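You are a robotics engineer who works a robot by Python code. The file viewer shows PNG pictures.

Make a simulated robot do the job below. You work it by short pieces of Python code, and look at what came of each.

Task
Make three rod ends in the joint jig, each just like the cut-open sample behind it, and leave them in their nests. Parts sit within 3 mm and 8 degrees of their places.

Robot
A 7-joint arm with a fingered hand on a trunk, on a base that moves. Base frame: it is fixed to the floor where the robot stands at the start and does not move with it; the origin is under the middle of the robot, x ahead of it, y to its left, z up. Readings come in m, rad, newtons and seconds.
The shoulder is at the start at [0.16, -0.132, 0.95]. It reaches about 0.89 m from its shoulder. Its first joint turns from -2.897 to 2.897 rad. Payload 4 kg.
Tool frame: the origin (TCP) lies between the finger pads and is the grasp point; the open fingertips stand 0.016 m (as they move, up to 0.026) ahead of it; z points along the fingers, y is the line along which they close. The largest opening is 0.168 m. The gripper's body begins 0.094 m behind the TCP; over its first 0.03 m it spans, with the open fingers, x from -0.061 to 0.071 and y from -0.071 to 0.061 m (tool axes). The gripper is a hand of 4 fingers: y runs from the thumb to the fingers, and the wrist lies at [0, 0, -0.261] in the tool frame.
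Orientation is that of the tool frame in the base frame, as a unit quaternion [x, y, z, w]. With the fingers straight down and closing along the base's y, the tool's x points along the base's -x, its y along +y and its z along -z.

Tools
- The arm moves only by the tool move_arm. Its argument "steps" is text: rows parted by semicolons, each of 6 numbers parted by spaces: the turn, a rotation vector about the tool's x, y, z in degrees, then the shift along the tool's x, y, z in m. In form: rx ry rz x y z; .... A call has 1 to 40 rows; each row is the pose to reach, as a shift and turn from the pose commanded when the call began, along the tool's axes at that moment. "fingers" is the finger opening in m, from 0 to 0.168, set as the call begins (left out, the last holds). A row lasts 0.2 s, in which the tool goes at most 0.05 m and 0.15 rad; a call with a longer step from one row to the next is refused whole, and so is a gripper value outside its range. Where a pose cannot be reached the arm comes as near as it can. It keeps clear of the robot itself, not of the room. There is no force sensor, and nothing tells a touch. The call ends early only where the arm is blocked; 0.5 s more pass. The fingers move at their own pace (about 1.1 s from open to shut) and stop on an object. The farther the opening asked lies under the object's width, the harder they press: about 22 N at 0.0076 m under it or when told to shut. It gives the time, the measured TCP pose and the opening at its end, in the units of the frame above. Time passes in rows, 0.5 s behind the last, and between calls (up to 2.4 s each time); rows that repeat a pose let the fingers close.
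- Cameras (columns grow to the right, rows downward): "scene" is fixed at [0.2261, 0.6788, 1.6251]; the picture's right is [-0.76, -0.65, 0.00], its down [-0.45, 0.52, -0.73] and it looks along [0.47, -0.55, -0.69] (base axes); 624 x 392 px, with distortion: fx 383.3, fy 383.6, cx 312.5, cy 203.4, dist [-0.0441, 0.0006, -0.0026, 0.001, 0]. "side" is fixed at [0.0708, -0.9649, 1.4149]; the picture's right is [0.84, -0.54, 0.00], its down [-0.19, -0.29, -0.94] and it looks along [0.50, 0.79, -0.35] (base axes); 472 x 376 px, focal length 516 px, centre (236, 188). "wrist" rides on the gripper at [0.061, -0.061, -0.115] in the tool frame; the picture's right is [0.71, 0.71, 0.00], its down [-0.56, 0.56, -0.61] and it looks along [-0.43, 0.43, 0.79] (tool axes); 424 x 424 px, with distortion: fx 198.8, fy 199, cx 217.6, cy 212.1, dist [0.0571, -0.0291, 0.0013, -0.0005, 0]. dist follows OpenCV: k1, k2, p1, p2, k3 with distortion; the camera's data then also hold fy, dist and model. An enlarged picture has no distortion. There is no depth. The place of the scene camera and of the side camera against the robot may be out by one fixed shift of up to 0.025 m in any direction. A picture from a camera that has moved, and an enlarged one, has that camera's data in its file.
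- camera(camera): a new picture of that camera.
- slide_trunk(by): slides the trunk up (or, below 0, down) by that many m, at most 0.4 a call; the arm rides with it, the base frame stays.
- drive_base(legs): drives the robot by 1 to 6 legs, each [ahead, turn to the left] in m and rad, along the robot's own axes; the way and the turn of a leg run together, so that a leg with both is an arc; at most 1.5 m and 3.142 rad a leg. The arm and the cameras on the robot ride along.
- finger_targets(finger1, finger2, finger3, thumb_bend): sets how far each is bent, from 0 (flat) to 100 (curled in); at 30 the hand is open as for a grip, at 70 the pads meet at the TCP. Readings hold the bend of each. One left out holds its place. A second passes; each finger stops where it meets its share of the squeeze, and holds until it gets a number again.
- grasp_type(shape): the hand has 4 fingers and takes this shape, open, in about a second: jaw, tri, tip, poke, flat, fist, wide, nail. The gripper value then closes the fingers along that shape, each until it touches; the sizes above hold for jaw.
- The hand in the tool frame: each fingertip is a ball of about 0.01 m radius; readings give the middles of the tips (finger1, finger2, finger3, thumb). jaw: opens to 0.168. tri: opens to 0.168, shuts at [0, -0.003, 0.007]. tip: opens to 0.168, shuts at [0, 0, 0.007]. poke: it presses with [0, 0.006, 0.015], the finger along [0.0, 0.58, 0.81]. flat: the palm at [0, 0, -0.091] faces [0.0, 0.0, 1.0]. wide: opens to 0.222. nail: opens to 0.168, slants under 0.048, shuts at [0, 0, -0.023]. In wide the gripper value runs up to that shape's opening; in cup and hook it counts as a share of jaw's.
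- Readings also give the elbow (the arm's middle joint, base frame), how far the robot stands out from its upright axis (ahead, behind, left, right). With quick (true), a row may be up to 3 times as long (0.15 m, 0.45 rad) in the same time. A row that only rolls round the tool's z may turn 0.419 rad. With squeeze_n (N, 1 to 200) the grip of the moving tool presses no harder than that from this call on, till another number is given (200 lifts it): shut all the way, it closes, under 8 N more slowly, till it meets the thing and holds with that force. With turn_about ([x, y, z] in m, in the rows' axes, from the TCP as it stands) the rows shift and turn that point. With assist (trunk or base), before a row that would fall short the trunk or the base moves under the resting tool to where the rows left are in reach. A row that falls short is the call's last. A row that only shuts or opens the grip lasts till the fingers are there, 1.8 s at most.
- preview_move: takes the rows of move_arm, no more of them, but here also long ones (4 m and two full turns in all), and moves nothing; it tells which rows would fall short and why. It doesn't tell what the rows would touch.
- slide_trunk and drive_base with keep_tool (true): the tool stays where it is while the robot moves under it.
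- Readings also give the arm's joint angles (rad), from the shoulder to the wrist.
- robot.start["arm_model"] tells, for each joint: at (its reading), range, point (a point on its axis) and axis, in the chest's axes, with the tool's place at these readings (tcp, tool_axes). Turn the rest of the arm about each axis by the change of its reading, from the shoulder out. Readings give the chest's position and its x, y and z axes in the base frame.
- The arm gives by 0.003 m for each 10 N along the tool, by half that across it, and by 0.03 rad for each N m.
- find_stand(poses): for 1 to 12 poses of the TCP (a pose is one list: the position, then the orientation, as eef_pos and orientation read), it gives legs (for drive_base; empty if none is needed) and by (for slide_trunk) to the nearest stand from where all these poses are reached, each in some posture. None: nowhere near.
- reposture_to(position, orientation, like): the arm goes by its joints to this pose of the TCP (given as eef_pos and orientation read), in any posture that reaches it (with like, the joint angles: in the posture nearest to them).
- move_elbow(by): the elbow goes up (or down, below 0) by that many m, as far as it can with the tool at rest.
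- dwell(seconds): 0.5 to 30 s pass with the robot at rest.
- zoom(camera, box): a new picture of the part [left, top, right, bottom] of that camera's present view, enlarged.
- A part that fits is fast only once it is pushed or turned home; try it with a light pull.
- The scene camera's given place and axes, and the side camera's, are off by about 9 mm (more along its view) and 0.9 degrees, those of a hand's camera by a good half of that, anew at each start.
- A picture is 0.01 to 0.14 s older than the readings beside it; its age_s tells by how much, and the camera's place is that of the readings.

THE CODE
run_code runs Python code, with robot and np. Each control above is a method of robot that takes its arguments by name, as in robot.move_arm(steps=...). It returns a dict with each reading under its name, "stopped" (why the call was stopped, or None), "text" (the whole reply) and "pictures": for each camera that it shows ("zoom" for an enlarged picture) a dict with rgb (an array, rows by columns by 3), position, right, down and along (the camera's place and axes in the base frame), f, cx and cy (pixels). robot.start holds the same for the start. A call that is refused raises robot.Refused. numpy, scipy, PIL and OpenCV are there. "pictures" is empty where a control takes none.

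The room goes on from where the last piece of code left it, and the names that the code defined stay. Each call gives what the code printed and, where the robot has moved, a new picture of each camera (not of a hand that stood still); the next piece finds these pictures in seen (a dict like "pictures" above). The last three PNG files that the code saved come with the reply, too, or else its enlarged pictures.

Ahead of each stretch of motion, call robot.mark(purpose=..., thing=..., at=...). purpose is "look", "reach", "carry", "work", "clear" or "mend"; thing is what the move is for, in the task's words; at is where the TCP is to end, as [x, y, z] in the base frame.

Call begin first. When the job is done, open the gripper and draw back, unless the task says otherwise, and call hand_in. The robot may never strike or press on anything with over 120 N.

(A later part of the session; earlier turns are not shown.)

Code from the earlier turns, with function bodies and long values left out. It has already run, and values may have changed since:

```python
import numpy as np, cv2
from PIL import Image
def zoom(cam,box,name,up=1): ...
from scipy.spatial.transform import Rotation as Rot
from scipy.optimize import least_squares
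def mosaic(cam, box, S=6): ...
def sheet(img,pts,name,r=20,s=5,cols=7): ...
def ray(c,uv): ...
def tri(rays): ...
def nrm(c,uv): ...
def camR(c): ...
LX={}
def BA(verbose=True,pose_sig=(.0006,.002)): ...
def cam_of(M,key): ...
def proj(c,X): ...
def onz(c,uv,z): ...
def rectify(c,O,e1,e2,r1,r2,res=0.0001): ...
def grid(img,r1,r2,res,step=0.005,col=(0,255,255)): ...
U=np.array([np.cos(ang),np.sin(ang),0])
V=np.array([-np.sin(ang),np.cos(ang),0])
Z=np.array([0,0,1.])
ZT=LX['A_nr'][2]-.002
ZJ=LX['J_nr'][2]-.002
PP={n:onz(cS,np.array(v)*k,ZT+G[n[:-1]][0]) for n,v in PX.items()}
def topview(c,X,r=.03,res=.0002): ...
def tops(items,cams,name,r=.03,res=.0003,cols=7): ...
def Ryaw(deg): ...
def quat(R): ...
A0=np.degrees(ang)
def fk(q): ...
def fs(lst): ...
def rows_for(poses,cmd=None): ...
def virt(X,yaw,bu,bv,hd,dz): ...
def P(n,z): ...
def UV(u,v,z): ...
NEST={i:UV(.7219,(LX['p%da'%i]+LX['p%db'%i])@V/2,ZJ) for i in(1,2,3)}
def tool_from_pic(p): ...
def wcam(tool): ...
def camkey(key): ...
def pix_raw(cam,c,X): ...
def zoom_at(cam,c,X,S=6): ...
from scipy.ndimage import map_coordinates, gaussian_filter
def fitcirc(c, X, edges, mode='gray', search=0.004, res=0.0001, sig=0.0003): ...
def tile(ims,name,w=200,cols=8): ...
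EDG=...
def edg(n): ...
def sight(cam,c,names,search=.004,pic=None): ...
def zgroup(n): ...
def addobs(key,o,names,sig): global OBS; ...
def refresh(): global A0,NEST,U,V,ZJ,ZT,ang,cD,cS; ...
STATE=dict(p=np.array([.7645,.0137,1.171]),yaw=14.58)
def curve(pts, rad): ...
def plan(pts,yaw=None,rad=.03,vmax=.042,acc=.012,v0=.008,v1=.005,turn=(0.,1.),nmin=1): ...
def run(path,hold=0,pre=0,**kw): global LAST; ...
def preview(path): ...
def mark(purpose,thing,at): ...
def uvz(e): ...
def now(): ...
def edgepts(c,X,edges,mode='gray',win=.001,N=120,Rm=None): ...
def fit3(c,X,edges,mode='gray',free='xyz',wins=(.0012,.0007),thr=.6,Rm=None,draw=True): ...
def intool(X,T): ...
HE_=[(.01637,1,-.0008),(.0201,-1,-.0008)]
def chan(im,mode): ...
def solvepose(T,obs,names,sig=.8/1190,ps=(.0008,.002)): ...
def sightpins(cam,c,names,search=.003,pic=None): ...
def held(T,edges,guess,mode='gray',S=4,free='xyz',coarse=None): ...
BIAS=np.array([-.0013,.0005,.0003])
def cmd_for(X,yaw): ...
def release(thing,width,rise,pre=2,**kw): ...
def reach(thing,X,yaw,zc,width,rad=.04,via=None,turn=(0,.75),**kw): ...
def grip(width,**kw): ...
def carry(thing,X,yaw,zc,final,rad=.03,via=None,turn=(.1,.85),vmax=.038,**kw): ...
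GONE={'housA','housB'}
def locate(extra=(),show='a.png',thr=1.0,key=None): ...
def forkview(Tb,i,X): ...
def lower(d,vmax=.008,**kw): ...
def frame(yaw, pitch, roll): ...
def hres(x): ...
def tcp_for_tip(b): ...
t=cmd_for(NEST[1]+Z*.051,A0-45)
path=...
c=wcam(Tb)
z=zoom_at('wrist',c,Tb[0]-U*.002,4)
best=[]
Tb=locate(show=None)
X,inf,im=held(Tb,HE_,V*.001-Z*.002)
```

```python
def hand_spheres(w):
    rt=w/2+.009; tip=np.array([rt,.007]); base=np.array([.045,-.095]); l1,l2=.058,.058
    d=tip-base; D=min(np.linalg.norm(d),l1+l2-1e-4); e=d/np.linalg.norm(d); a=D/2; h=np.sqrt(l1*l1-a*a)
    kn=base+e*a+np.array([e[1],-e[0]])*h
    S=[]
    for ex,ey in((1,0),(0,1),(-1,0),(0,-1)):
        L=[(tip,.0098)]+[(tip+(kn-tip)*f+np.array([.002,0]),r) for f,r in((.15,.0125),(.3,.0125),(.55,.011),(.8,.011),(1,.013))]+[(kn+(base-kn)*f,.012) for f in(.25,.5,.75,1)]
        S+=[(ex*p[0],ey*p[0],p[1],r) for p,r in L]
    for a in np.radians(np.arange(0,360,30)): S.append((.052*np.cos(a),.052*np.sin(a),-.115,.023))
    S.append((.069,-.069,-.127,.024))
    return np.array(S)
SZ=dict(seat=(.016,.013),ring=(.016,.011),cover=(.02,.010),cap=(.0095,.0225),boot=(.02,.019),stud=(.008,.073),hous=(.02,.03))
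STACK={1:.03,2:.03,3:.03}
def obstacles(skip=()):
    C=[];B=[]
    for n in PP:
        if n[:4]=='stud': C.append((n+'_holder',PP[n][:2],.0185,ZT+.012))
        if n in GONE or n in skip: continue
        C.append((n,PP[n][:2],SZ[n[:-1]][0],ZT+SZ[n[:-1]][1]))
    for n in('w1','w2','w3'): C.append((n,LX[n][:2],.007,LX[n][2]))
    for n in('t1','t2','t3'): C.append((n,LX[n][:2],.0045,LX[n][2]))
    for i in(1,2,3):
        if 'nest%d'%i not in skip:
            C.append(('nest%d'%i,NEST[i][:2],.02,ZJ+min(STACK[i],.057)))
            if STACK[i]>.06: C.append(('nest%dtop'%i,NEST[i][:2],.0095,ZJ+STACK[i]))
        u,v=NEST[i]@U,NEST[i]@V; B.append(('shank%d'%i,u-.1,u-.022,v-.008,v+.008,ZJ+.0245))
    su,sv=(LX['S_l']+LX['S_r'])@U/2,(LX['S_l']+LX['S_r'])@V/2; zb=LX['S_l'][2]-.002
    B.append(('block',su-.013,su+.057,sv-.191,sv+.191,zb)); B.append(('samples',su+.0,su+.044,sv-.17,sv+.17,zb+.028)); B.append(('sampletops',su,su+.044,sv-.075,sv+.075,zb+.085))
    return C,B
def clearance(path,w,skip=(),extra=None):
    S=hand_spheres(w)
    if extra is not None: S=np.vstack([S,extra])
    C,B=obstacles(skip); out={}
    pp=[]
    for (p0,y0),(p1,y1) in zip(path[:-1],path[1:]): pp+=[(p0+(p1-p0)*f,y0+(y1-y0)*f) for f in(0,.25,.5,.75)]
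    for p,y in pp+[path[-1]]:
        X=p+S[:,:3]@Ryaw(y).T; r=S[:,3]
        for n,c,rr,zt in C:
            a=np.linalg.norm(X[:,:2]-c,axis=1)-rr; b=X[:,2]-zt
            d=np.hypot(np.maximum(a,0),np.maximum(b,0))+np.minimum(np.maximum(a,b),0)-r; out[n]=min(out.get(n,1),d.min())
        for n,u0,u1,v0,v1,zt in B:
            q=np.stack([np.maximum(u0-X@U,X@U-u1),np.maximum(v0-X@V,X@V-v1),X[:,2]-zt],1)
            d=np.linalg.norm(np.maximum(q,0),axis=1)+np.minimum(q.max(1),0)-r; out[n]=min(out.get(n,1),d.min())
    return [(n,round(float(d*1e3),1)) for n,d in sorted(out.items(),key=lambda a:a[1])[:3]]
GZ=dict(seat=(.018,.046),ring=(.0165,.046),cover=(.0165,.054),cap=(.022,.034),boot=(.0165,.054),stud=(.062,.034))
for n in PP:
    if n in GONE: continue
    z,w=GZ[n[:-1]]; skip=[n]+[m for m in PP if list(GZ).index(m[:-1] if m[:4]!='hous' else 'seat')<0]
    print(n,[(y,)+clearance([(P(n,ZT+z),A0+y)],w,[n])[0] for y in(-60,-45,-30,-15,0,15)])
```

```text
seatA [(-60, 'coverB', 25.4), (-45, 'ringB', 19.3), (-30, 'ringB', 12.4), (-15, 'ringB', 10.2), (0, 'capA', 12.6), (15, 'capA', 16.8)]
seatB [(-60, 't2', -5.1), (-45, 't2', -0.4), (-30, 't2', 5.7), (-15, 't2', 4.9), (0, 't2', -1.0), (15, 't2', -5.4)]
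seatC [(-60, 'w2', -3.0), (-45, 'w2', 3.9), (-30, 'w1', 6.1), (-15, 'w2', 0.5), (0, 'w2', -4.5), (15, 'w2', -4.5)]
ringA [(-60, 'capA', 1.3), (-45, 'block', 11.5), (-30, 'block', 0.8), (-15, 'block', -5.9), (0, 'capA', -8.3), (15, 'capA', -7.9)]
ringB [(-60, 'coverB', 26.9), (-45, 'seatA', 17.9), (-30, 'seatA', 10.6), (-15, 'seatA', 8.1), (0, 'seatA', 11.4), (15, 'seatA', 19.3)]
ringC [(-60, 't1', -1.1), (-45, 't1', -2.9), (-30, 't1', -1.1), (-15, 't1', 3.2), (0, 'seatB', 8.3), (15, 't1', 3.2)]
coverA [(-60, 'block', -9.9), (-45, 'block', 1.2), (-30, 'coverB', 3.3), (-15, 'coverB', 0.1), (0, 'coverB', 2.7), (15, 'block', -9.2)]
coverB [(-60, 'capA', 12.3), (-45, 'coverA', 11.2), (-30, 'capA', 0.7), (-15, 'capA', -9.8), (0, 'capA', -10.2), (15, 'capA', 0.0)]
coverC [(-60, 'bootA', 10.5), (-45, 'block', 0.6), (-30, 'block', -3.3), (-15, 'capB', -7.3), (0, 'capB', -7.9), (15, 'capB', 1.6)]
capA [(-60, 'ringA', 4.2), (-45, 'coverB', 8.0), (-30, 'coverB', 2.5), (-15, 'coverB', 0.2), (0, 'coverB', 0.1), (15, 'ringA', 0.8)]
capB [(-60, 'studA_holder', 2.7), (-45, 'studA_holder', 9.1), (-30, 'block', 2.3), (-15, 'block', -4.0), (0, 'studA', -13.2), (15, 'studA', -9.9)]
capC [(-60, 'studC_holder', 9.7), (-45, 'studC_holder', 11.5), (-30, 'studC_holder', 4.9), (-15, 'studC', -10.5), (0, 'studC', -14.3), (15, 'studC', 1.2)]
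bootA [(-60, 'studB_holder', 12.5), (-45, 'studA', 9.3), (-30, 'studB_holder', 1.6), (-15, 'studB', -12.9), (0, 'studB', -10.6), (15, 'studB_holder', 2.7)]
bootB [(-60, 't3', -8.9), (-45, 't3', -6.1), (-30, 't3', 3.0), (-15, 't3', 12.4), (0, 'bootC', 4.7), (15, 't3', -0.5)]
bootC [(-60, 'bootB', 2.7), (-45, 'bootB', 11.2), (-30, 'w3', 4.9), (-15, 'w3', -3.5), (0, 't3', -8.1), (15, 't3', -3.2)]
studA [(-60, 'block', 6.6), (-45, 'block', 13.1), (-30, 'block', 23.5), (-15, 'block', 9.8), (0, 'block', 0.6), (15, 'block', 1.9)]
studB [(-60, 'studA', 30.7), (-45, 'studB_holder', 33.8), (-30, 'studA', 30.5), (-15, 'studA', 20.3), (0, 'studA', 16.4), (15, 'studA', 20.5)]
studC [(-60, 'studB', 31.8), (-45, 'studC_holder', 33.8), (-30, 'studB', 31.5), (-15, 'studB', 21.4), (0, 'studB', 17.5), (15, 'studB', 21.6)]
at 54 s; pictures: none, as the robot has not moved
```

```python
def reach(thing,X,yaw,zc,width,rad=.04,via=None,turn=(0,.75),skip=(),minc=2,dry=False,**kw):
    t=cmd_for(X,yaw); pts=[]
    if STATE['p'][2]<zc-.02: pts.append(np.r_[STATE['p'][:2],zc])
    pts+=(via or [])+[np.r_[t[:2],zc],t]
    path=plan(pts,yaw,rad=rad,turn=turn,v0=.012,v1=.003,acc=.010); pv=preview(path)
    cl=clearance([(STATE['p'],STATE['yaw'])]+path,width,skip); print('clearance',cl,len(path),pv)
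    if dry: return
    assert pv.startswith('every row') and cl[0][1]>minc
    mark('reach',thing,t); return run(path,fingers=width,**kw)
release('rod end housing',.050,.045)
HP={}
def meas_hous(Tb,i,S=4):
    z=zoom_at('wrist',wcam(Tb),NEST[i]+Z*.03,S); X0=fitcirc(z,NEST[i]+Z*.03,EDG['hous'][0],search=.002)[0]
    X,inf,im=fit3(z,X0,HE_,free='xy'); X3,inf3,_=fit3(z,X0,HE_); print('housing',i,uvz(X-NEST[i]),inf,'free z',uvz(X3-NEST[i]))
    return X,im
Tb=locate(key='s13'); HP[1],im=meas_hous(Tb,1); Image.fromarray(im).save('b.png')
reach('white seat',P('seatA',ZT+.0182),A0-45,ZT+.085,.046,via=[UV(.76,.27,ZT+.087)],skip=['seatA'],dry=True)
```

```text
t 56.6 rows 6 stopped None | err uvz mm [-1.4  0.  -1.7] rot [0.   0.   0.15] grip 0.0497 bend [58.0, 58.0, 58.0, 58.0]
   tips [[34.6, -0.2, 6.8], [-0.6, 33.4, 7.1], [-33.7, -0.1, 6.0], [0.3, -34.3, 6.6]] q [0.646, -1.306, 0.028, 2.187, 0.0, 0.927, 0.0] trunk [-0.565, 0.025]
reading-cmd [ 0.35  0.67 -0.86] rot uvz [ 0.05 -0.06  0.2 ]
pose fit: res {'A_fl': 0.7, 'A_nr': 0.2, 'J_nl': 0.5, 'seatA': 0.6, 'coverB': 0.4, 'p1a': 0.3, 'p2a': 0.1, 'p3a': 0.2} true-cmd [-1.63  0.7  -0.86] drot [ 0.06 -0.01  0.03]
housing 1 [-0.16  0.46 30.  ] {'n': 148, 'rms': 0.133, 'dr': array([0., 0.])} free z [ 0.61  0.4  28.76]
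clearance [('ringB', 19.3), ('coverB', 19.9), ('nest1', 30.1)] 13 every row is in reach
at 57 s; pictures: scene, wrist, side, a.png, b.png
```

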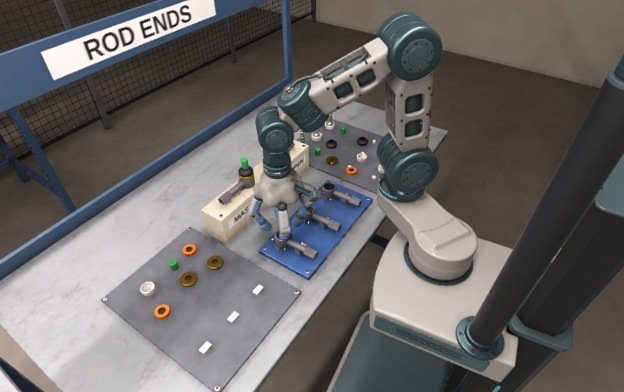

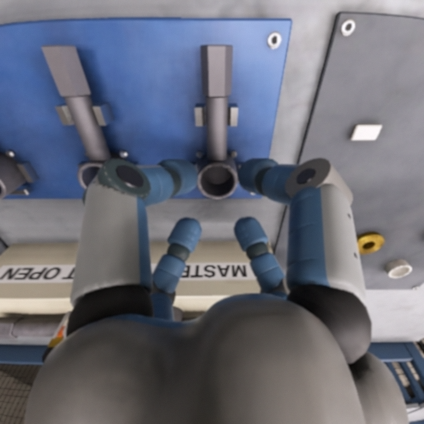

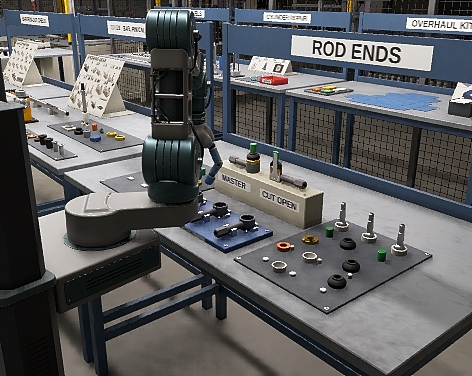

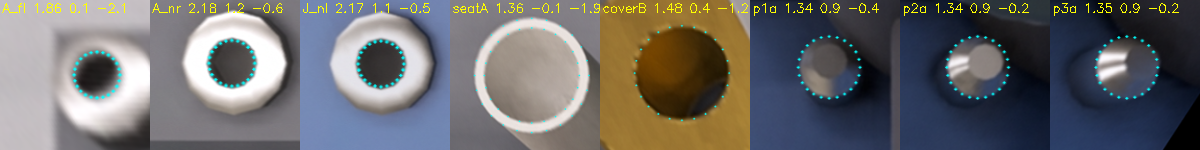

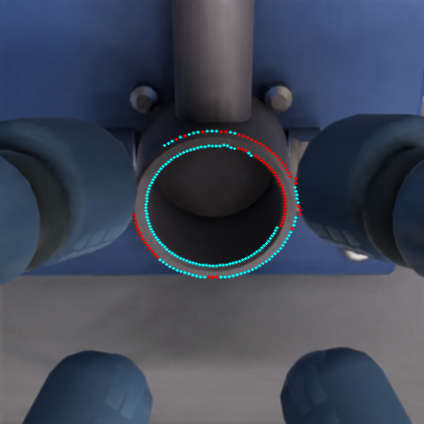

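```python
def fitM(c,X,edges,free='xy',mode='gray',thr=.5,N=144,gates=(.0005,.00035,.00025),Rm=None,win=.0009):
    # polarity-free: every edge found near a model circle (r,dz[,angle range]) votes for the nearest one
    X=np.array(X,float); Rm=np.eye(3) if Rm is None else Rm
    g=gaussian_filter(chan(c['rgb'],mode),.7); ds=np.linspace(-win,win,37); pts=[]
    for e in edges:
        th=np.radians(np.linspace(*e[2],N,endpoint=False)) if len(e)>2 else np.linspace(0,2*np.pi,N,endpoint=False)
        for a in th:
            d=Rm@np.array([np.cos(a),np.sin(a),0]); uv=proj(c,X+Rm[:,2]*e[1]+(e[0]+ds)[:,None]*d)
            if uv.min()<2 or uv[:,0].max()>g.shape[1]-3 or uv[:,1].max()>g.shape[0]-3: continue
            gr=np.abs(np.gradient(gaussian_filter(map_coordinates(g,[uv[:,1],uv[:,0]],order=3),1.0)))/(ds[1]-ds[0])*1e-3
            for i in range(2,35):
                if gr[i]>thr and gr[i]>=gr[i-1] and gr[i]>gr[i+1]:
                    o=.5*(gr[i-1]-gr[i+1])/(gr[i-1]-2*gr[i]+gr[i+1]-1e-9); pts.append((*(uv[i]+o*(uv[i+1]-uv[i-1])/2),gr[i]))
    pts=np.array(pts); D=np.array([ray(c,p[:2])[1] for p in pts]); w=np.minimum(pts[:,2]/2,1)**.5
    R_=np.array([e[0] for e in edges]); dz=np.array([e[1] for e in edges])
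    def allres(x):
        Y=X+np.array([x[0],x[1],x[2] if 'z' in free else 0])*1e-3
        nz=(Rot.from_rotvec([x[3]*.02,x[4]*.02,0]).as_matrix() if 't' in free else np.eye(3))@Rm[:,2]
        C=Y+dz[:,None]*nz; s=((C-c['position'])@nz)[None,:]/(D@nz)[:,None]
        Q=c['position']+D[:,None,:]*s[...,None]; return (np.linalg.norm(Q-C[None],axis=2)-R_)*1e3,Y,nz
    x=np.zeros(5)
    for gt in gates:
        for it in range(2):
            A=allres(x)[0]; j=np.abs(A).argmin(1); ok=np.abs(A[np.arange(len(j)),j])<gt*1e3; idx=np.nonzero(ok)[0]
            x=least_squares(lambda x:np.r_[allres(x)[0][idx,j[idx]]*w[idx],x[2:]*1e-2],x,loss='cauchy',f_scale=.1).x
    A,Y,nz=allres(x); rr=A[idx,j[idx]]
    im=cv2.resize(c['rgb'],None,fx=2,fy=2,interpolation=cv2.INTER_CUBIC)
    for p,o in zip(pts,ok): cv2.circle(im,(int((p[0]*2+.5)*16),int((p[1]*2+.5)*16)),12,(0,255,255) if o else (255,0,0),-1,cv2.LINE_AA,4)
    inf=dict(n=len(idx),rms=round(float(np.sqrt(np.mean(rr**2))),3),dr=[round(float(np.median(rr[j[idx]==i])),2) if (j[idx]==i).sum()>5 else None for i in range(len(edges))])
    if 't' in free: inf['tilt uv deg']=np.degrees([nz@U,nz@V]).round(1).tolist()
    return Y,inf,im
HM=[(.0164,-.0008),(.01725,0),(.01925,0),(.02005,-.0008)]
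z=zoom_at('wrist',wcam(Tb),NEST[1]+Z*.03,5)
for fr in('xy','xyz','xyzt'):
    X,inf,im=fitM(z,HP[1],HM,fr); print(fr,uvz(X-NEST[1]),inf)
Image.fromarray(im).save('b.png')
HP[1]=fitM(z,HP[1],HM,'xy')[0]
reach('white seat',P('seatA',ZT+.0180),A0-45,ZT+.085,.046,via=[UV(.76,.27,ZT+.087)],skip=['seatA'])
SM=[(.016,0),(.0133,0)]
def part_in_tool(T,guess,EM,coarse,mode='gray',S=5,free='xyz',search=.003):
    z=zoom_at('wrist',wcam(T),T[0]+guess,S); X0=fitcirc(z,T[0]+guess,coarse,mode,search=search)[0]
    X,inf,im=fitM(z,X0,EM,free,mode,gates=(.0008,.0005,.00035,.00025)); print('in tool',intool(X,T),inf); return X,im
T=now(); X,im=part_in_tool(T,V*.001-Z*.005,SM,EDG['seat'][0]); Image.fromarray(im).save('a.png')
```

```text
xy [ 0.08  0.37 30.  ] {'n': 615, 'rms': 0.116, 'dr': [-0.03, 0.03, 0.01, -0.1]}
xyz [ 0.58  0.43 28.88] {'n': 652, 'rms': 0.09, 'dr': [0.0, 0.06, -0.08, -0.01]}
xyzt [ 0.68  0.43 28.71] {'n': 654, 'rms': 0.09, 'dr': [-0.0, 0.07, -0.06, -0.01], 'tilt uv deg': [-0.2, -0.0]}
clearance [('ringB', 19.2), ('coverB', 19.8), ('nest1', 30.1)] 13 every row is in reach
t 59.6 rows 13 stopped None | err uvz mm [-1.7  0.7  1.5] rot [0.15 0.07 0.15] grip 0.0456 bend [59.0, 59.0, 59.0, 59.0]
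   tips [[32.2, -0.2, 7.4], [-0.4, 32.3, 7.0], [-32.4, -0.6, 6.7], [-0.1, -32.2, 7.0]] q [-0.117, -0.552, 1.0, 0.894, -0.005, 1.246, 0.01] trunk [-0.565, 0.025]
reading-cmd [-1.85  0.85  1.08] rot uvz [ 0.1  -0.09  0.24]
in tool [ 0.84  0.53 -5.64] {'n': 285, 'rms': 0.059, 'dr': [-0.04, 0.05]}
at 60 s; pictures: scene, wrist, side, b.png, a.png
```

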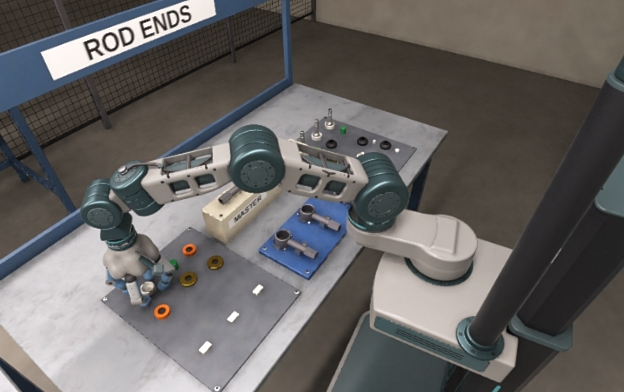

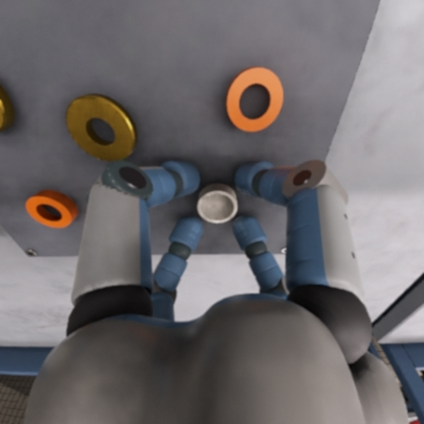

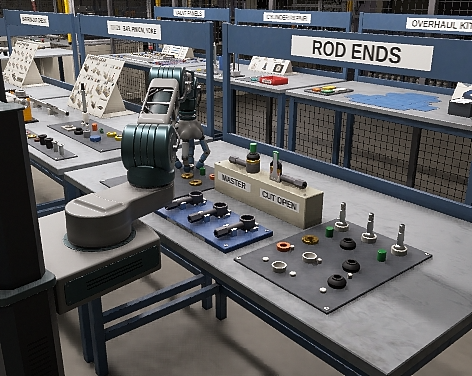

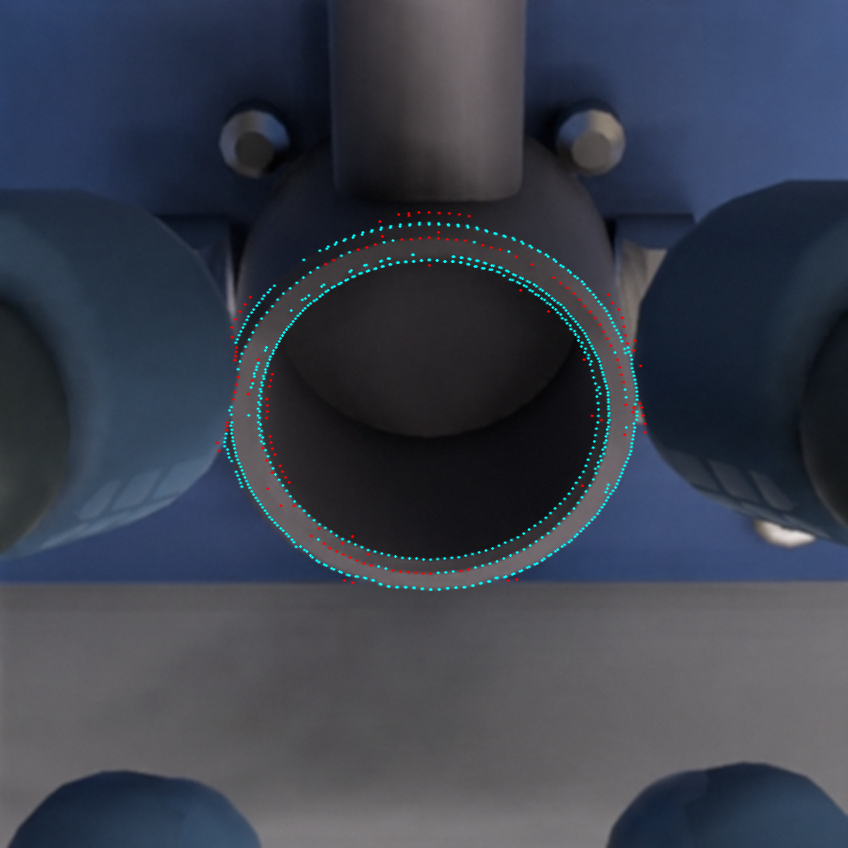

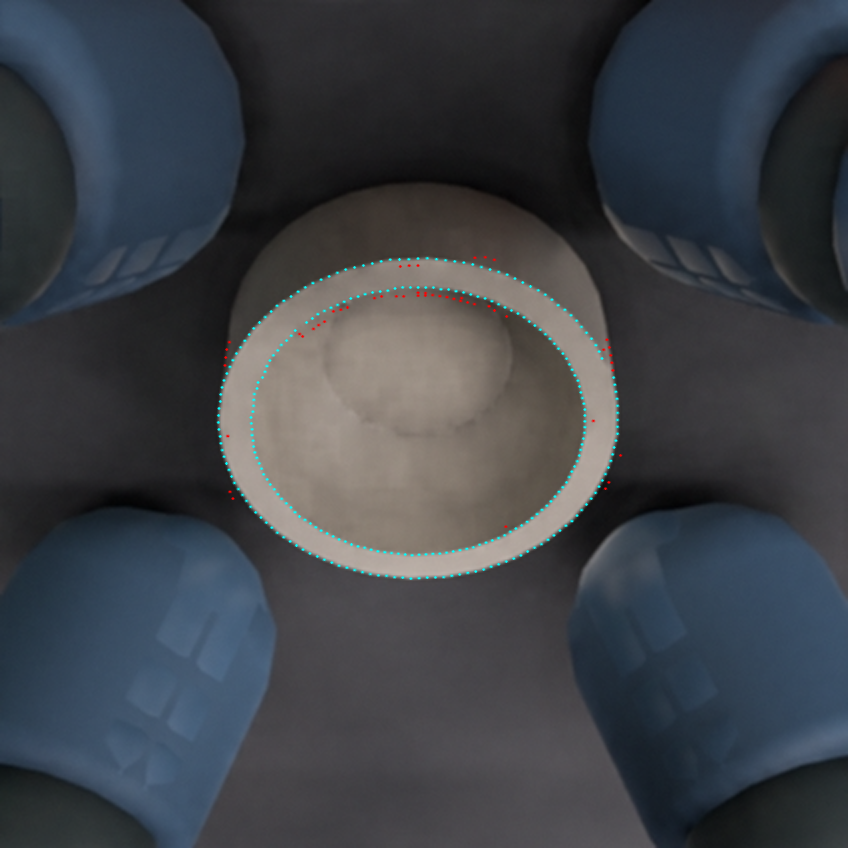

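```python
run([(STATE['p']-Z*.0009,STATE['yaw'])],hold=2,fingers=.022,squeeze_n=8)
T=now(); X,im=part_in_tool(T,V*.001-Z*.005,SM,EDG['seat'][0]); Image.fromarray(im).save('a.png')
```

```text
t 60.5 rows 3 stopped None | err uvz mm [-2.8  0.2 -0.3] rot [0.   0.   0.15] grip 0.0365 bend [64.0, 64.0, 64.0, 62.0]
   tips [[22.8, 0.9, 4.8], [-0.3, 21.8, 4.9], [-23.3, 0.6, 5.1], [0.0, -24.5, 5.5]] q [-0.119, -0.55, 1.004, 0.894, -0.002, 1.244, 0.009] trunk [-0.565, 0.025]
reading-cmd [-1.5   1.67 -0.74] rot uvz [0.02 0.05 0.21]
in tool [-0.27  0.04 -3.42] {'n': 237, 'rms': 0.091, 'dr': [-0.05, 0.03]}
at 61 s; pictures: scene, wrist, side, a.png
```

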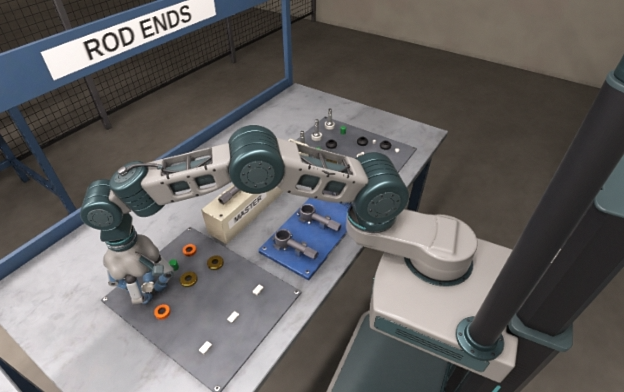

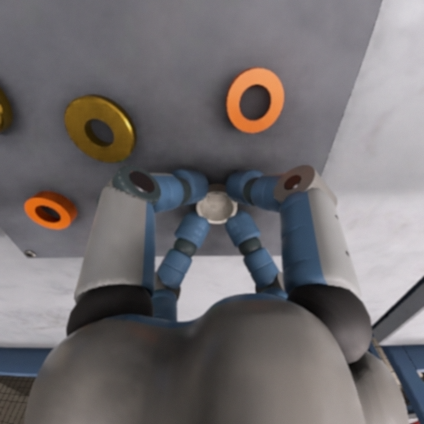

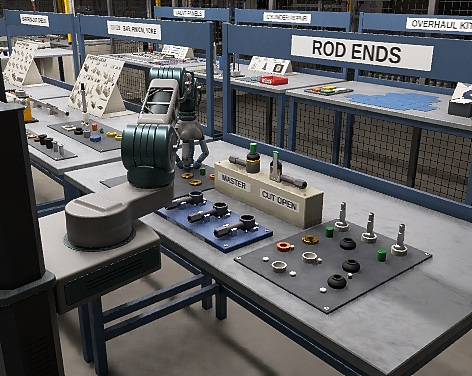

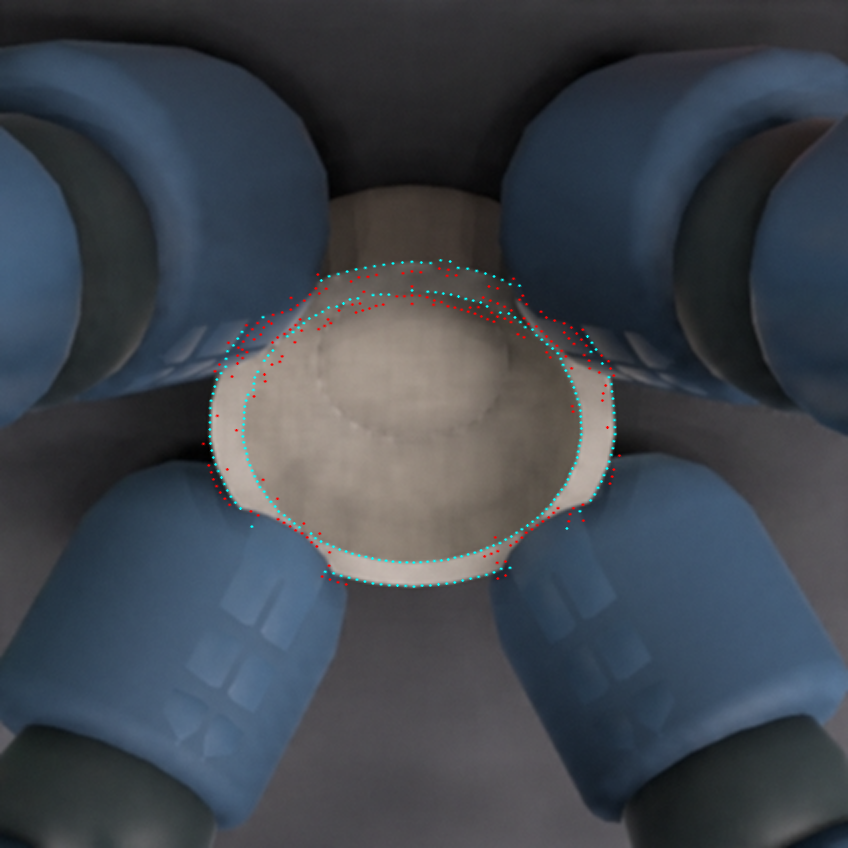

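```python
mark('carry','white seat',NEST[1]+Z*.044)
run(plan([STATE['p']+Z*.016],vmax=.008,acc=.003,v0=.003,v1=.006))
T=now(); X,im=part_in_tool(T,V*.0003-Z*.0035,SM,EDG['seat'][0],free='xyzt'); Image.fromarray(im).save('a.png')
zoom('scene',[115,260,195,320],'b.png',2);
```

```text
t 61.5 rows 3 stopped None | err uvz mm [-1.  -0.4 -1. ] rot [ 0.11 -0.04  0.15] grip 0.0361 bend [64.0, 64.0, 64.0, 62.0]
   tips [[22.8, 0.9, 4.8], [-0.3, 21.8, 4.9], [-23.3, 0.6, 5.1], [0.0, -24.5, 5.5]] q [-0.126, -0.539, 0.981, 0.883, -0.002, 1.278, 0.005] trunk [-0.565, 0.025]
reading-cmd [-0.62 -0.04 -1.66] rot uvz [ 0.13 -0.07  0.27]
in tool [-0.25  0.04 -3.52] {'n': 230, 'rms': 0.086, 'dr': [-0.07, 0.04], 'tilt uv deg': [-0.1, -0.3]}
b.png (388, 624, 3) {'f': 2398.2, 'cx': 1312.4, 'cy': -356.8}
at 61 s; pictures: scene, wrist, side, a.png, b.png
```

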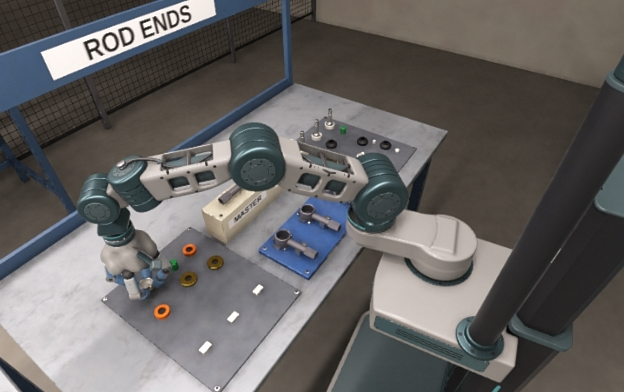

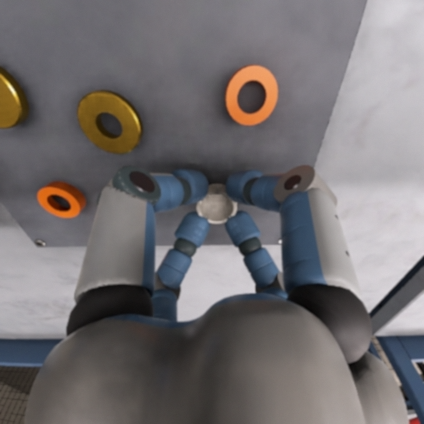

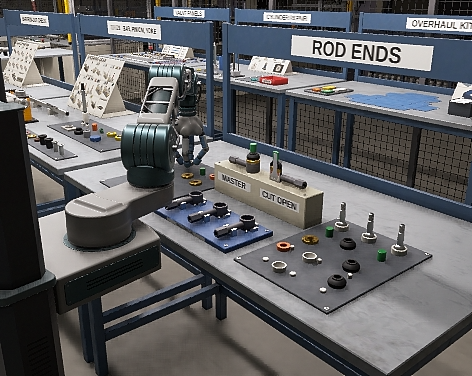

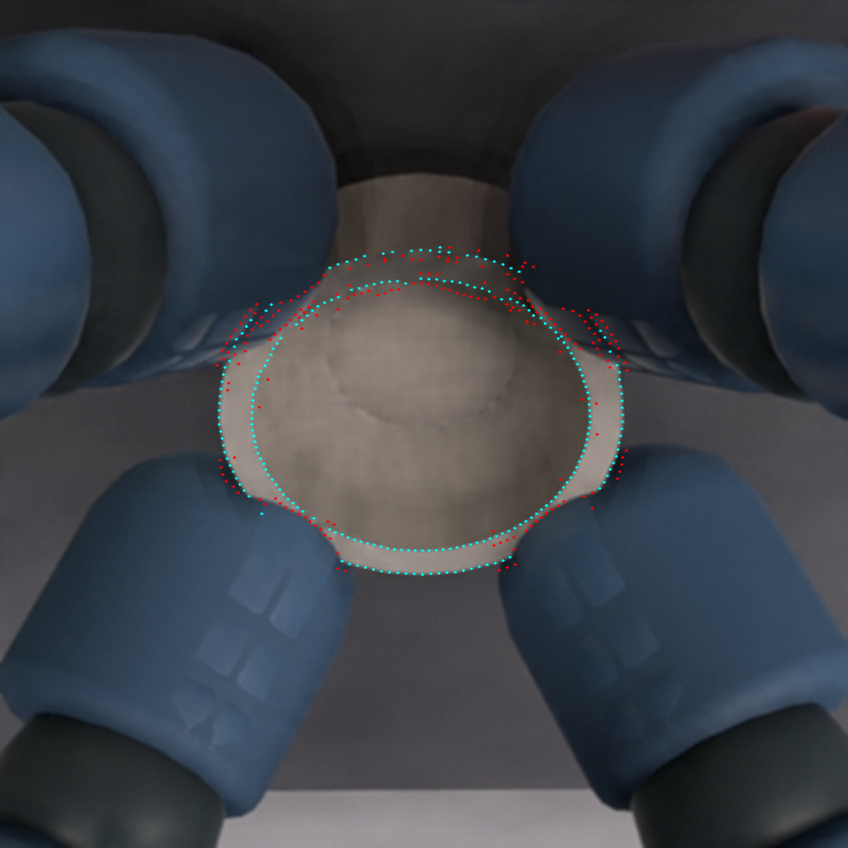

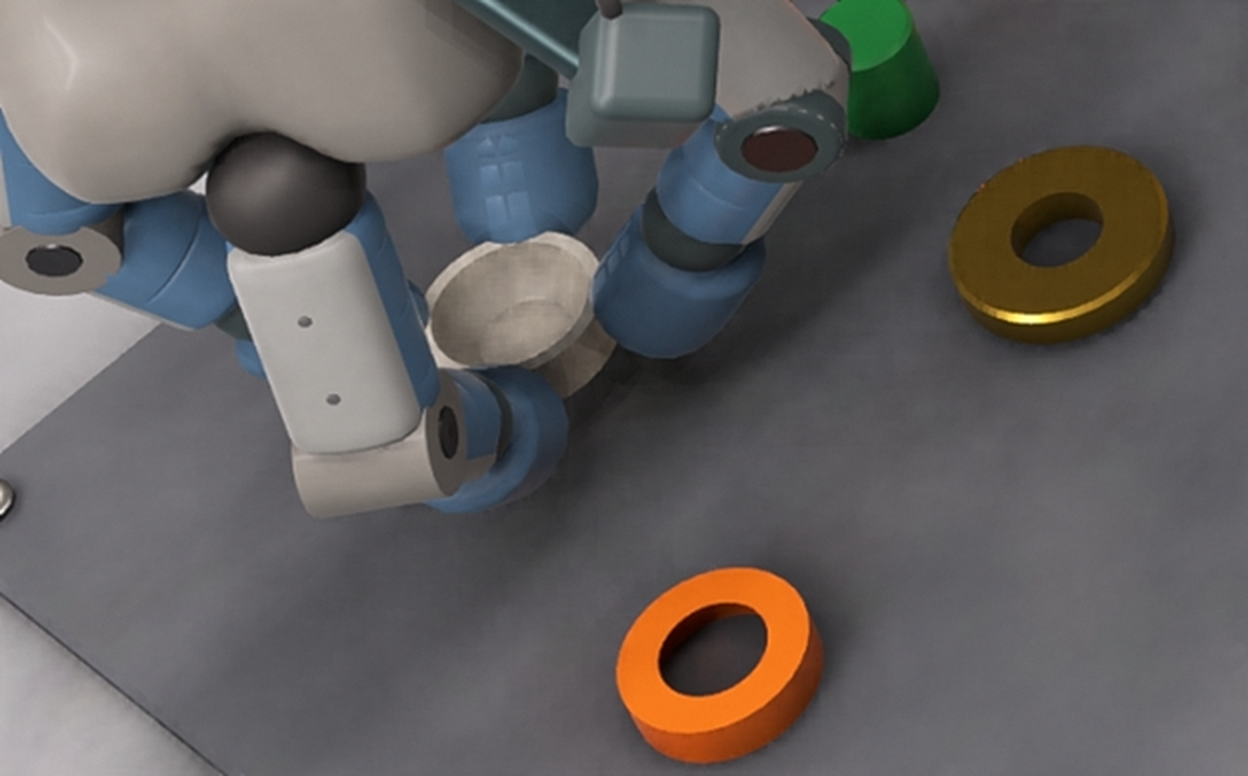

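```python
GONE.add('seatA')
def carry(thing,X,yaw,zc,final,w,off=np.zeros(3),rad=.03,via=None,turn=(.1,.85),vmax=.036,acc=.008,v0=.004,skip=(),extra=None,minc=2,dry=False,**kw):
    # X: where the TCP is to hover; off: held part's offset from the TCP (world axes at the end yaw)
    t=np.asarray(X)-(U*BIAS[0]+V*BIAS[1]+Z*BIAS[2])-np.r_[off[:2],0]
    pts=[np.r_[STATE['p'][:2],zc]]+(via or [])+[np.r_[t[:2],zc],t]
    path=plan(pts,yaw,rad=rad,turn=turn,vmax=vmax,acc=acc,v0=v0,v1=.003); pv=preview(path)
    cl=clearance([(STATE['p'],STATE['yaw'])]+path,w,skip,extra); print('clearance',cl,len(path),pv)
    if dry: return
    assert pv.startswith('every row') and cl[0][1]>minc
    mark('carry',thing,final); return run(path,**kw)
off=X-T[0]
carry('white seat',np.r_[HP[1][:2],ZJ+.0585],A0-45,ZJ+.080,NEST[1]+Z*.044,.030,off,via=[UV(.76,.27,ZJ+.081)])
Tb=locate(key='s14')
X,im=part_in_tool(Tb,off,SM,EDG['seat'][0],free='xyz')
z=zoom_at('wrist',wcam(Tb),NEST[1]+Z*.034,4); Y,inf,im2=fitM(z,HP[1],HM,'xy'); print('housing now vs known',uvz(Y-HP[1]),inf)
print('part vs known housing',uvz(X-HP[1])); Image.fromarray(im2).save('b.png')
```

```text
clearance [('nest1', 11.6), ('shank1', 19.1), ('ringB', 30.0)] 15 every row is in reach
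t 64.9 rows 15 stopped None | err uvz mm [-0.7 -0.6 -0.9] rot [-0.15 -0.07  0.36] grip 0.0359 bend [64.0, 64.0, 64.0, 62.0]
   tips [[21.7, 0.0, 4.5], [-0.3, 21.8, 4.9], [-23.3, 0.6, 5.1], [0.0, -24.5, 5.5]] q [0.614, -1.267, 0.047, 2.227, 0.0, 0.867, -0.009] trunk [-0.565, 0.025]
reading-cmd [-0.7  -1.39 -1.5 ] rot uvz [-0.01 -0.03  0.22]
pose fit: res {'A_nr': 0.2, 'J_nl': 0.1, 'coverB': 0.2, 'p1a': 0.3, 'p2a': 0.2} true-cmd [-0.93  0.42 -0.55] drot [0.11 0.01 0.03]
in tool [-0.24  0.07 -3.46] {'n': 236, 'rms': 0.08, 'dr': [-0.04, 0.04]}
housing now vs known [-0.06 -0.05  0.  ] {'n': 159, 'rms': 0.12, 'dr': [-0.04, 0.16, -0.01, 0.03]}
part vs known housing [ 0.38 -0.05 24.19]
at 65 s; pictures: scene, wrist, side, a.png, b.png
```

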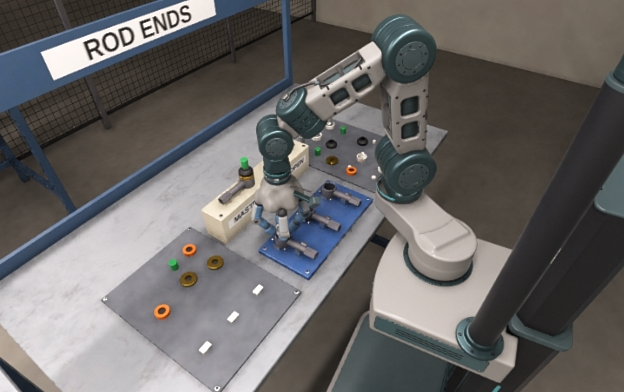

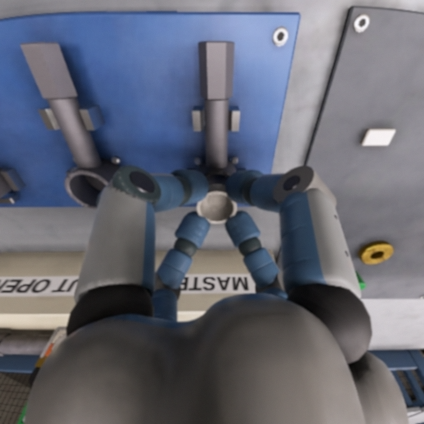

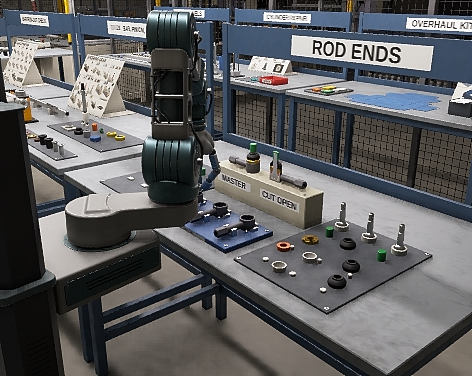

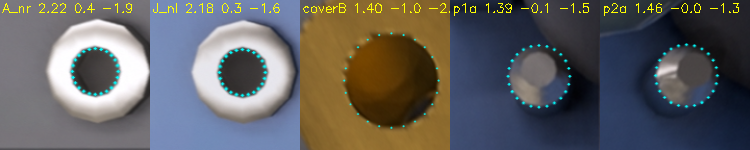

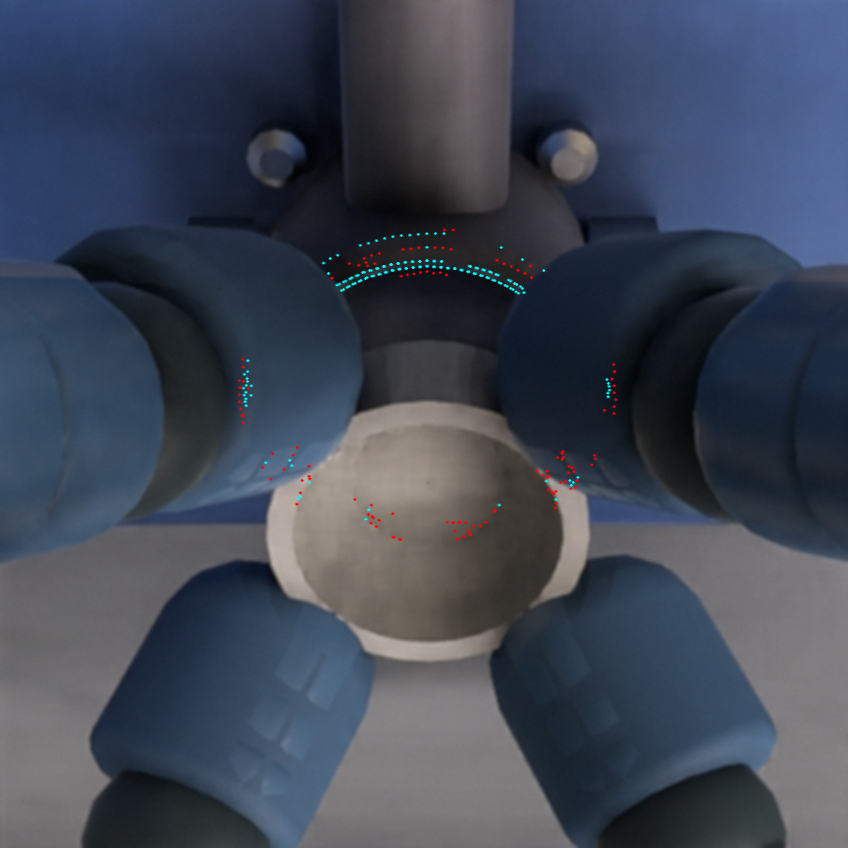

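```python
lower(-U*.0004-Z*.0150,vmax=.006)
Tb=locate(show=None)
X,im=part_in_tool(Tb,off,SM,EDG['seat'][0],free='xyzt')
z=zoom_at('wrist',wcam(Tb),NEST[1]+Z*.034,4); Y,inf,im2=fitM(z,HP[1],HM,'xy'); print('housing now vs known',uvz(Y-HP[1]),inf)
print('part vs known housing',uvz(X-HP[1])); Image.fromarray(z['rgb']).resize((848,848),Image.LANCZOS).save('b.png')
```

```text
t 66.0 rows 3 stopped None | err uvz mm [-1.5  0.  -0.1] rot [0.   0.   0.26] grip 0.0357 bend [64.0, 64.0, 64.0, 62.0]
   tips [[21.7, 0.0, 4.5], [-0.1, 23.2, 5.1], [-23.3, 0.6, 5.1], [0.0, -24.5, 5.5]] q [0.613, -1.267, 0.075, 2.251, -0.002, 0.812, -0.007] trunk [-0.565, 0.025]
reading-cmd [-1.8   0.12  0.67] rot uvz [ 0.05 -0.02  0.36]
pose fit: res {'A_nr': 0.1, 'J_fl': 1.0, 'J_nl': 0.3, 'coverB': 0.7, 'p1a': 0.3, 'p2a': 0.3} true-cmd [-1.53 -0.02  0.31] drot [ 0.09 -0.05 -0.11]
in tool [-0.05  0.   -3.58] {'n': 241, 'rms': 0.072, 'dr': [-0.04, 0.03], 'tilt uv deg': [0.6, -0.7]}
housing now vs known [-0.11  0.17  0.  ] {'n': 178, 'rms': 0.118, 'dr': [0.01, -0.02, 0.0, -0.05]}
part vs known housing [-0.43 -0.56  9.94]
at 66 s; pictures: scene, wrist, side, b.png
```

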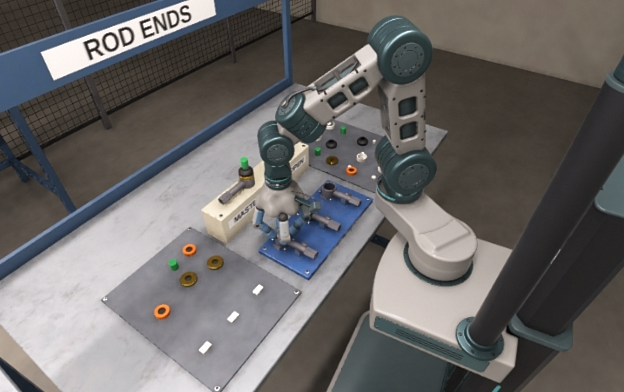

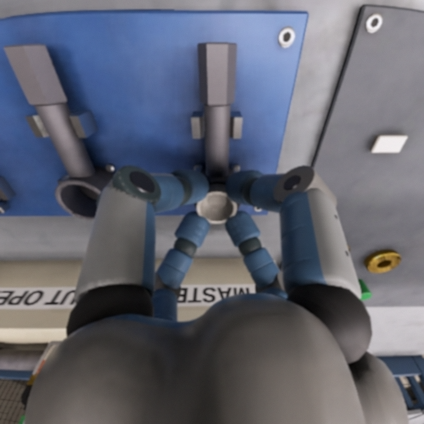

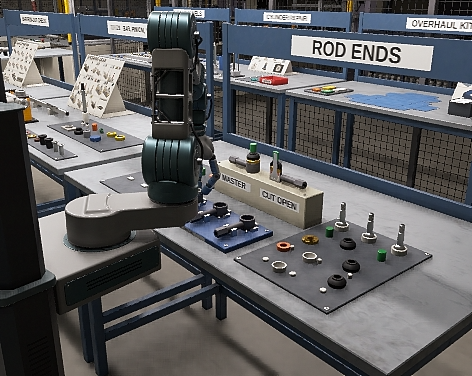

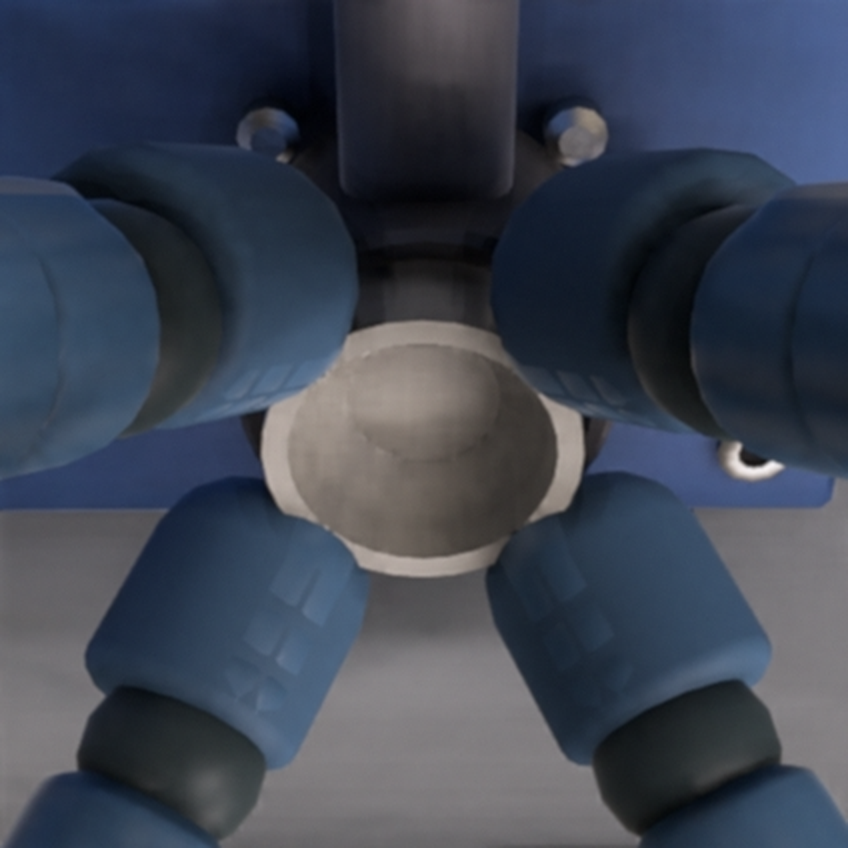

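```python
release('white seat',.044,.030)
Tb=locate(show=None)
z=zoom_at('wrist',wcam(Tb),NEST[1]+Z*.025,5); Y,inf,im2=fitM(z,HP[1],HM,'xy'); print('housing now vs known',uvz(Y-HP[1]),inf); HP[1]=Y
X,inf,im=fitM(z,HP[1]-Z*.013,[(.016,0,(-70,70)),(.0133,0,(-100,100))],'xyz',gates=(.0008,.0005,.0003),thr=.3); print('seat top vs rim',uvz(X-Y),inf); Image.fromarray(im).save('a.png')
zoom('scene',[262,220,312,260],'b.png',2);
```

```text
t 68.2 rows 5 stopped None | err uvz mm [-0.7 -1.1  0.9] rot [0.   0.   0.26] grip 0.043 bend [60.0, 60.0, 60.0, 60.0]
   tips [[31.2, 0.1, 6.9], [0.4, 31.2, 7.3], [-31.6, -0.1, 6.8], [0.1, -30.9, 6.4]] q [0.607, -1.26, 0.005, 2.213, 0.0, 0.922, -0.007] trunk [-0.565, 0.025]
reading-cmd [-0.79 -0.17  0.6 ] rot uvz [ 0.1  -0.03  0.24]
pose fit: res {'A_fl': 0.5, 'A_nr': 0.4, 'J_nl': 0.5, 'coverB': 0.3, 'p1a': 0.2, 'p2a': 0.5} true-cmd [-1.72 -0.5  -0.03] drot [ 0.02 -0.02 -0.03]
housing now vs known [ 0.03 -0.16  0.  ] {'n': 501, 'rms': 0.109, 'dr': [-0.02, 0.06, 0.04, -0.09]}
seat top vs rim [  0.65  -0.16 -13.53] {'n': 251, 'rms': 0.079, 'dr': [-0.02, 0.07]}
b.png (388, 624, 3) {'f': 3703.9, 'cx': 559.2, 'cy': -160.2}
at 68 s; pictures: scene, wrist, side, a.png, b.png
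```

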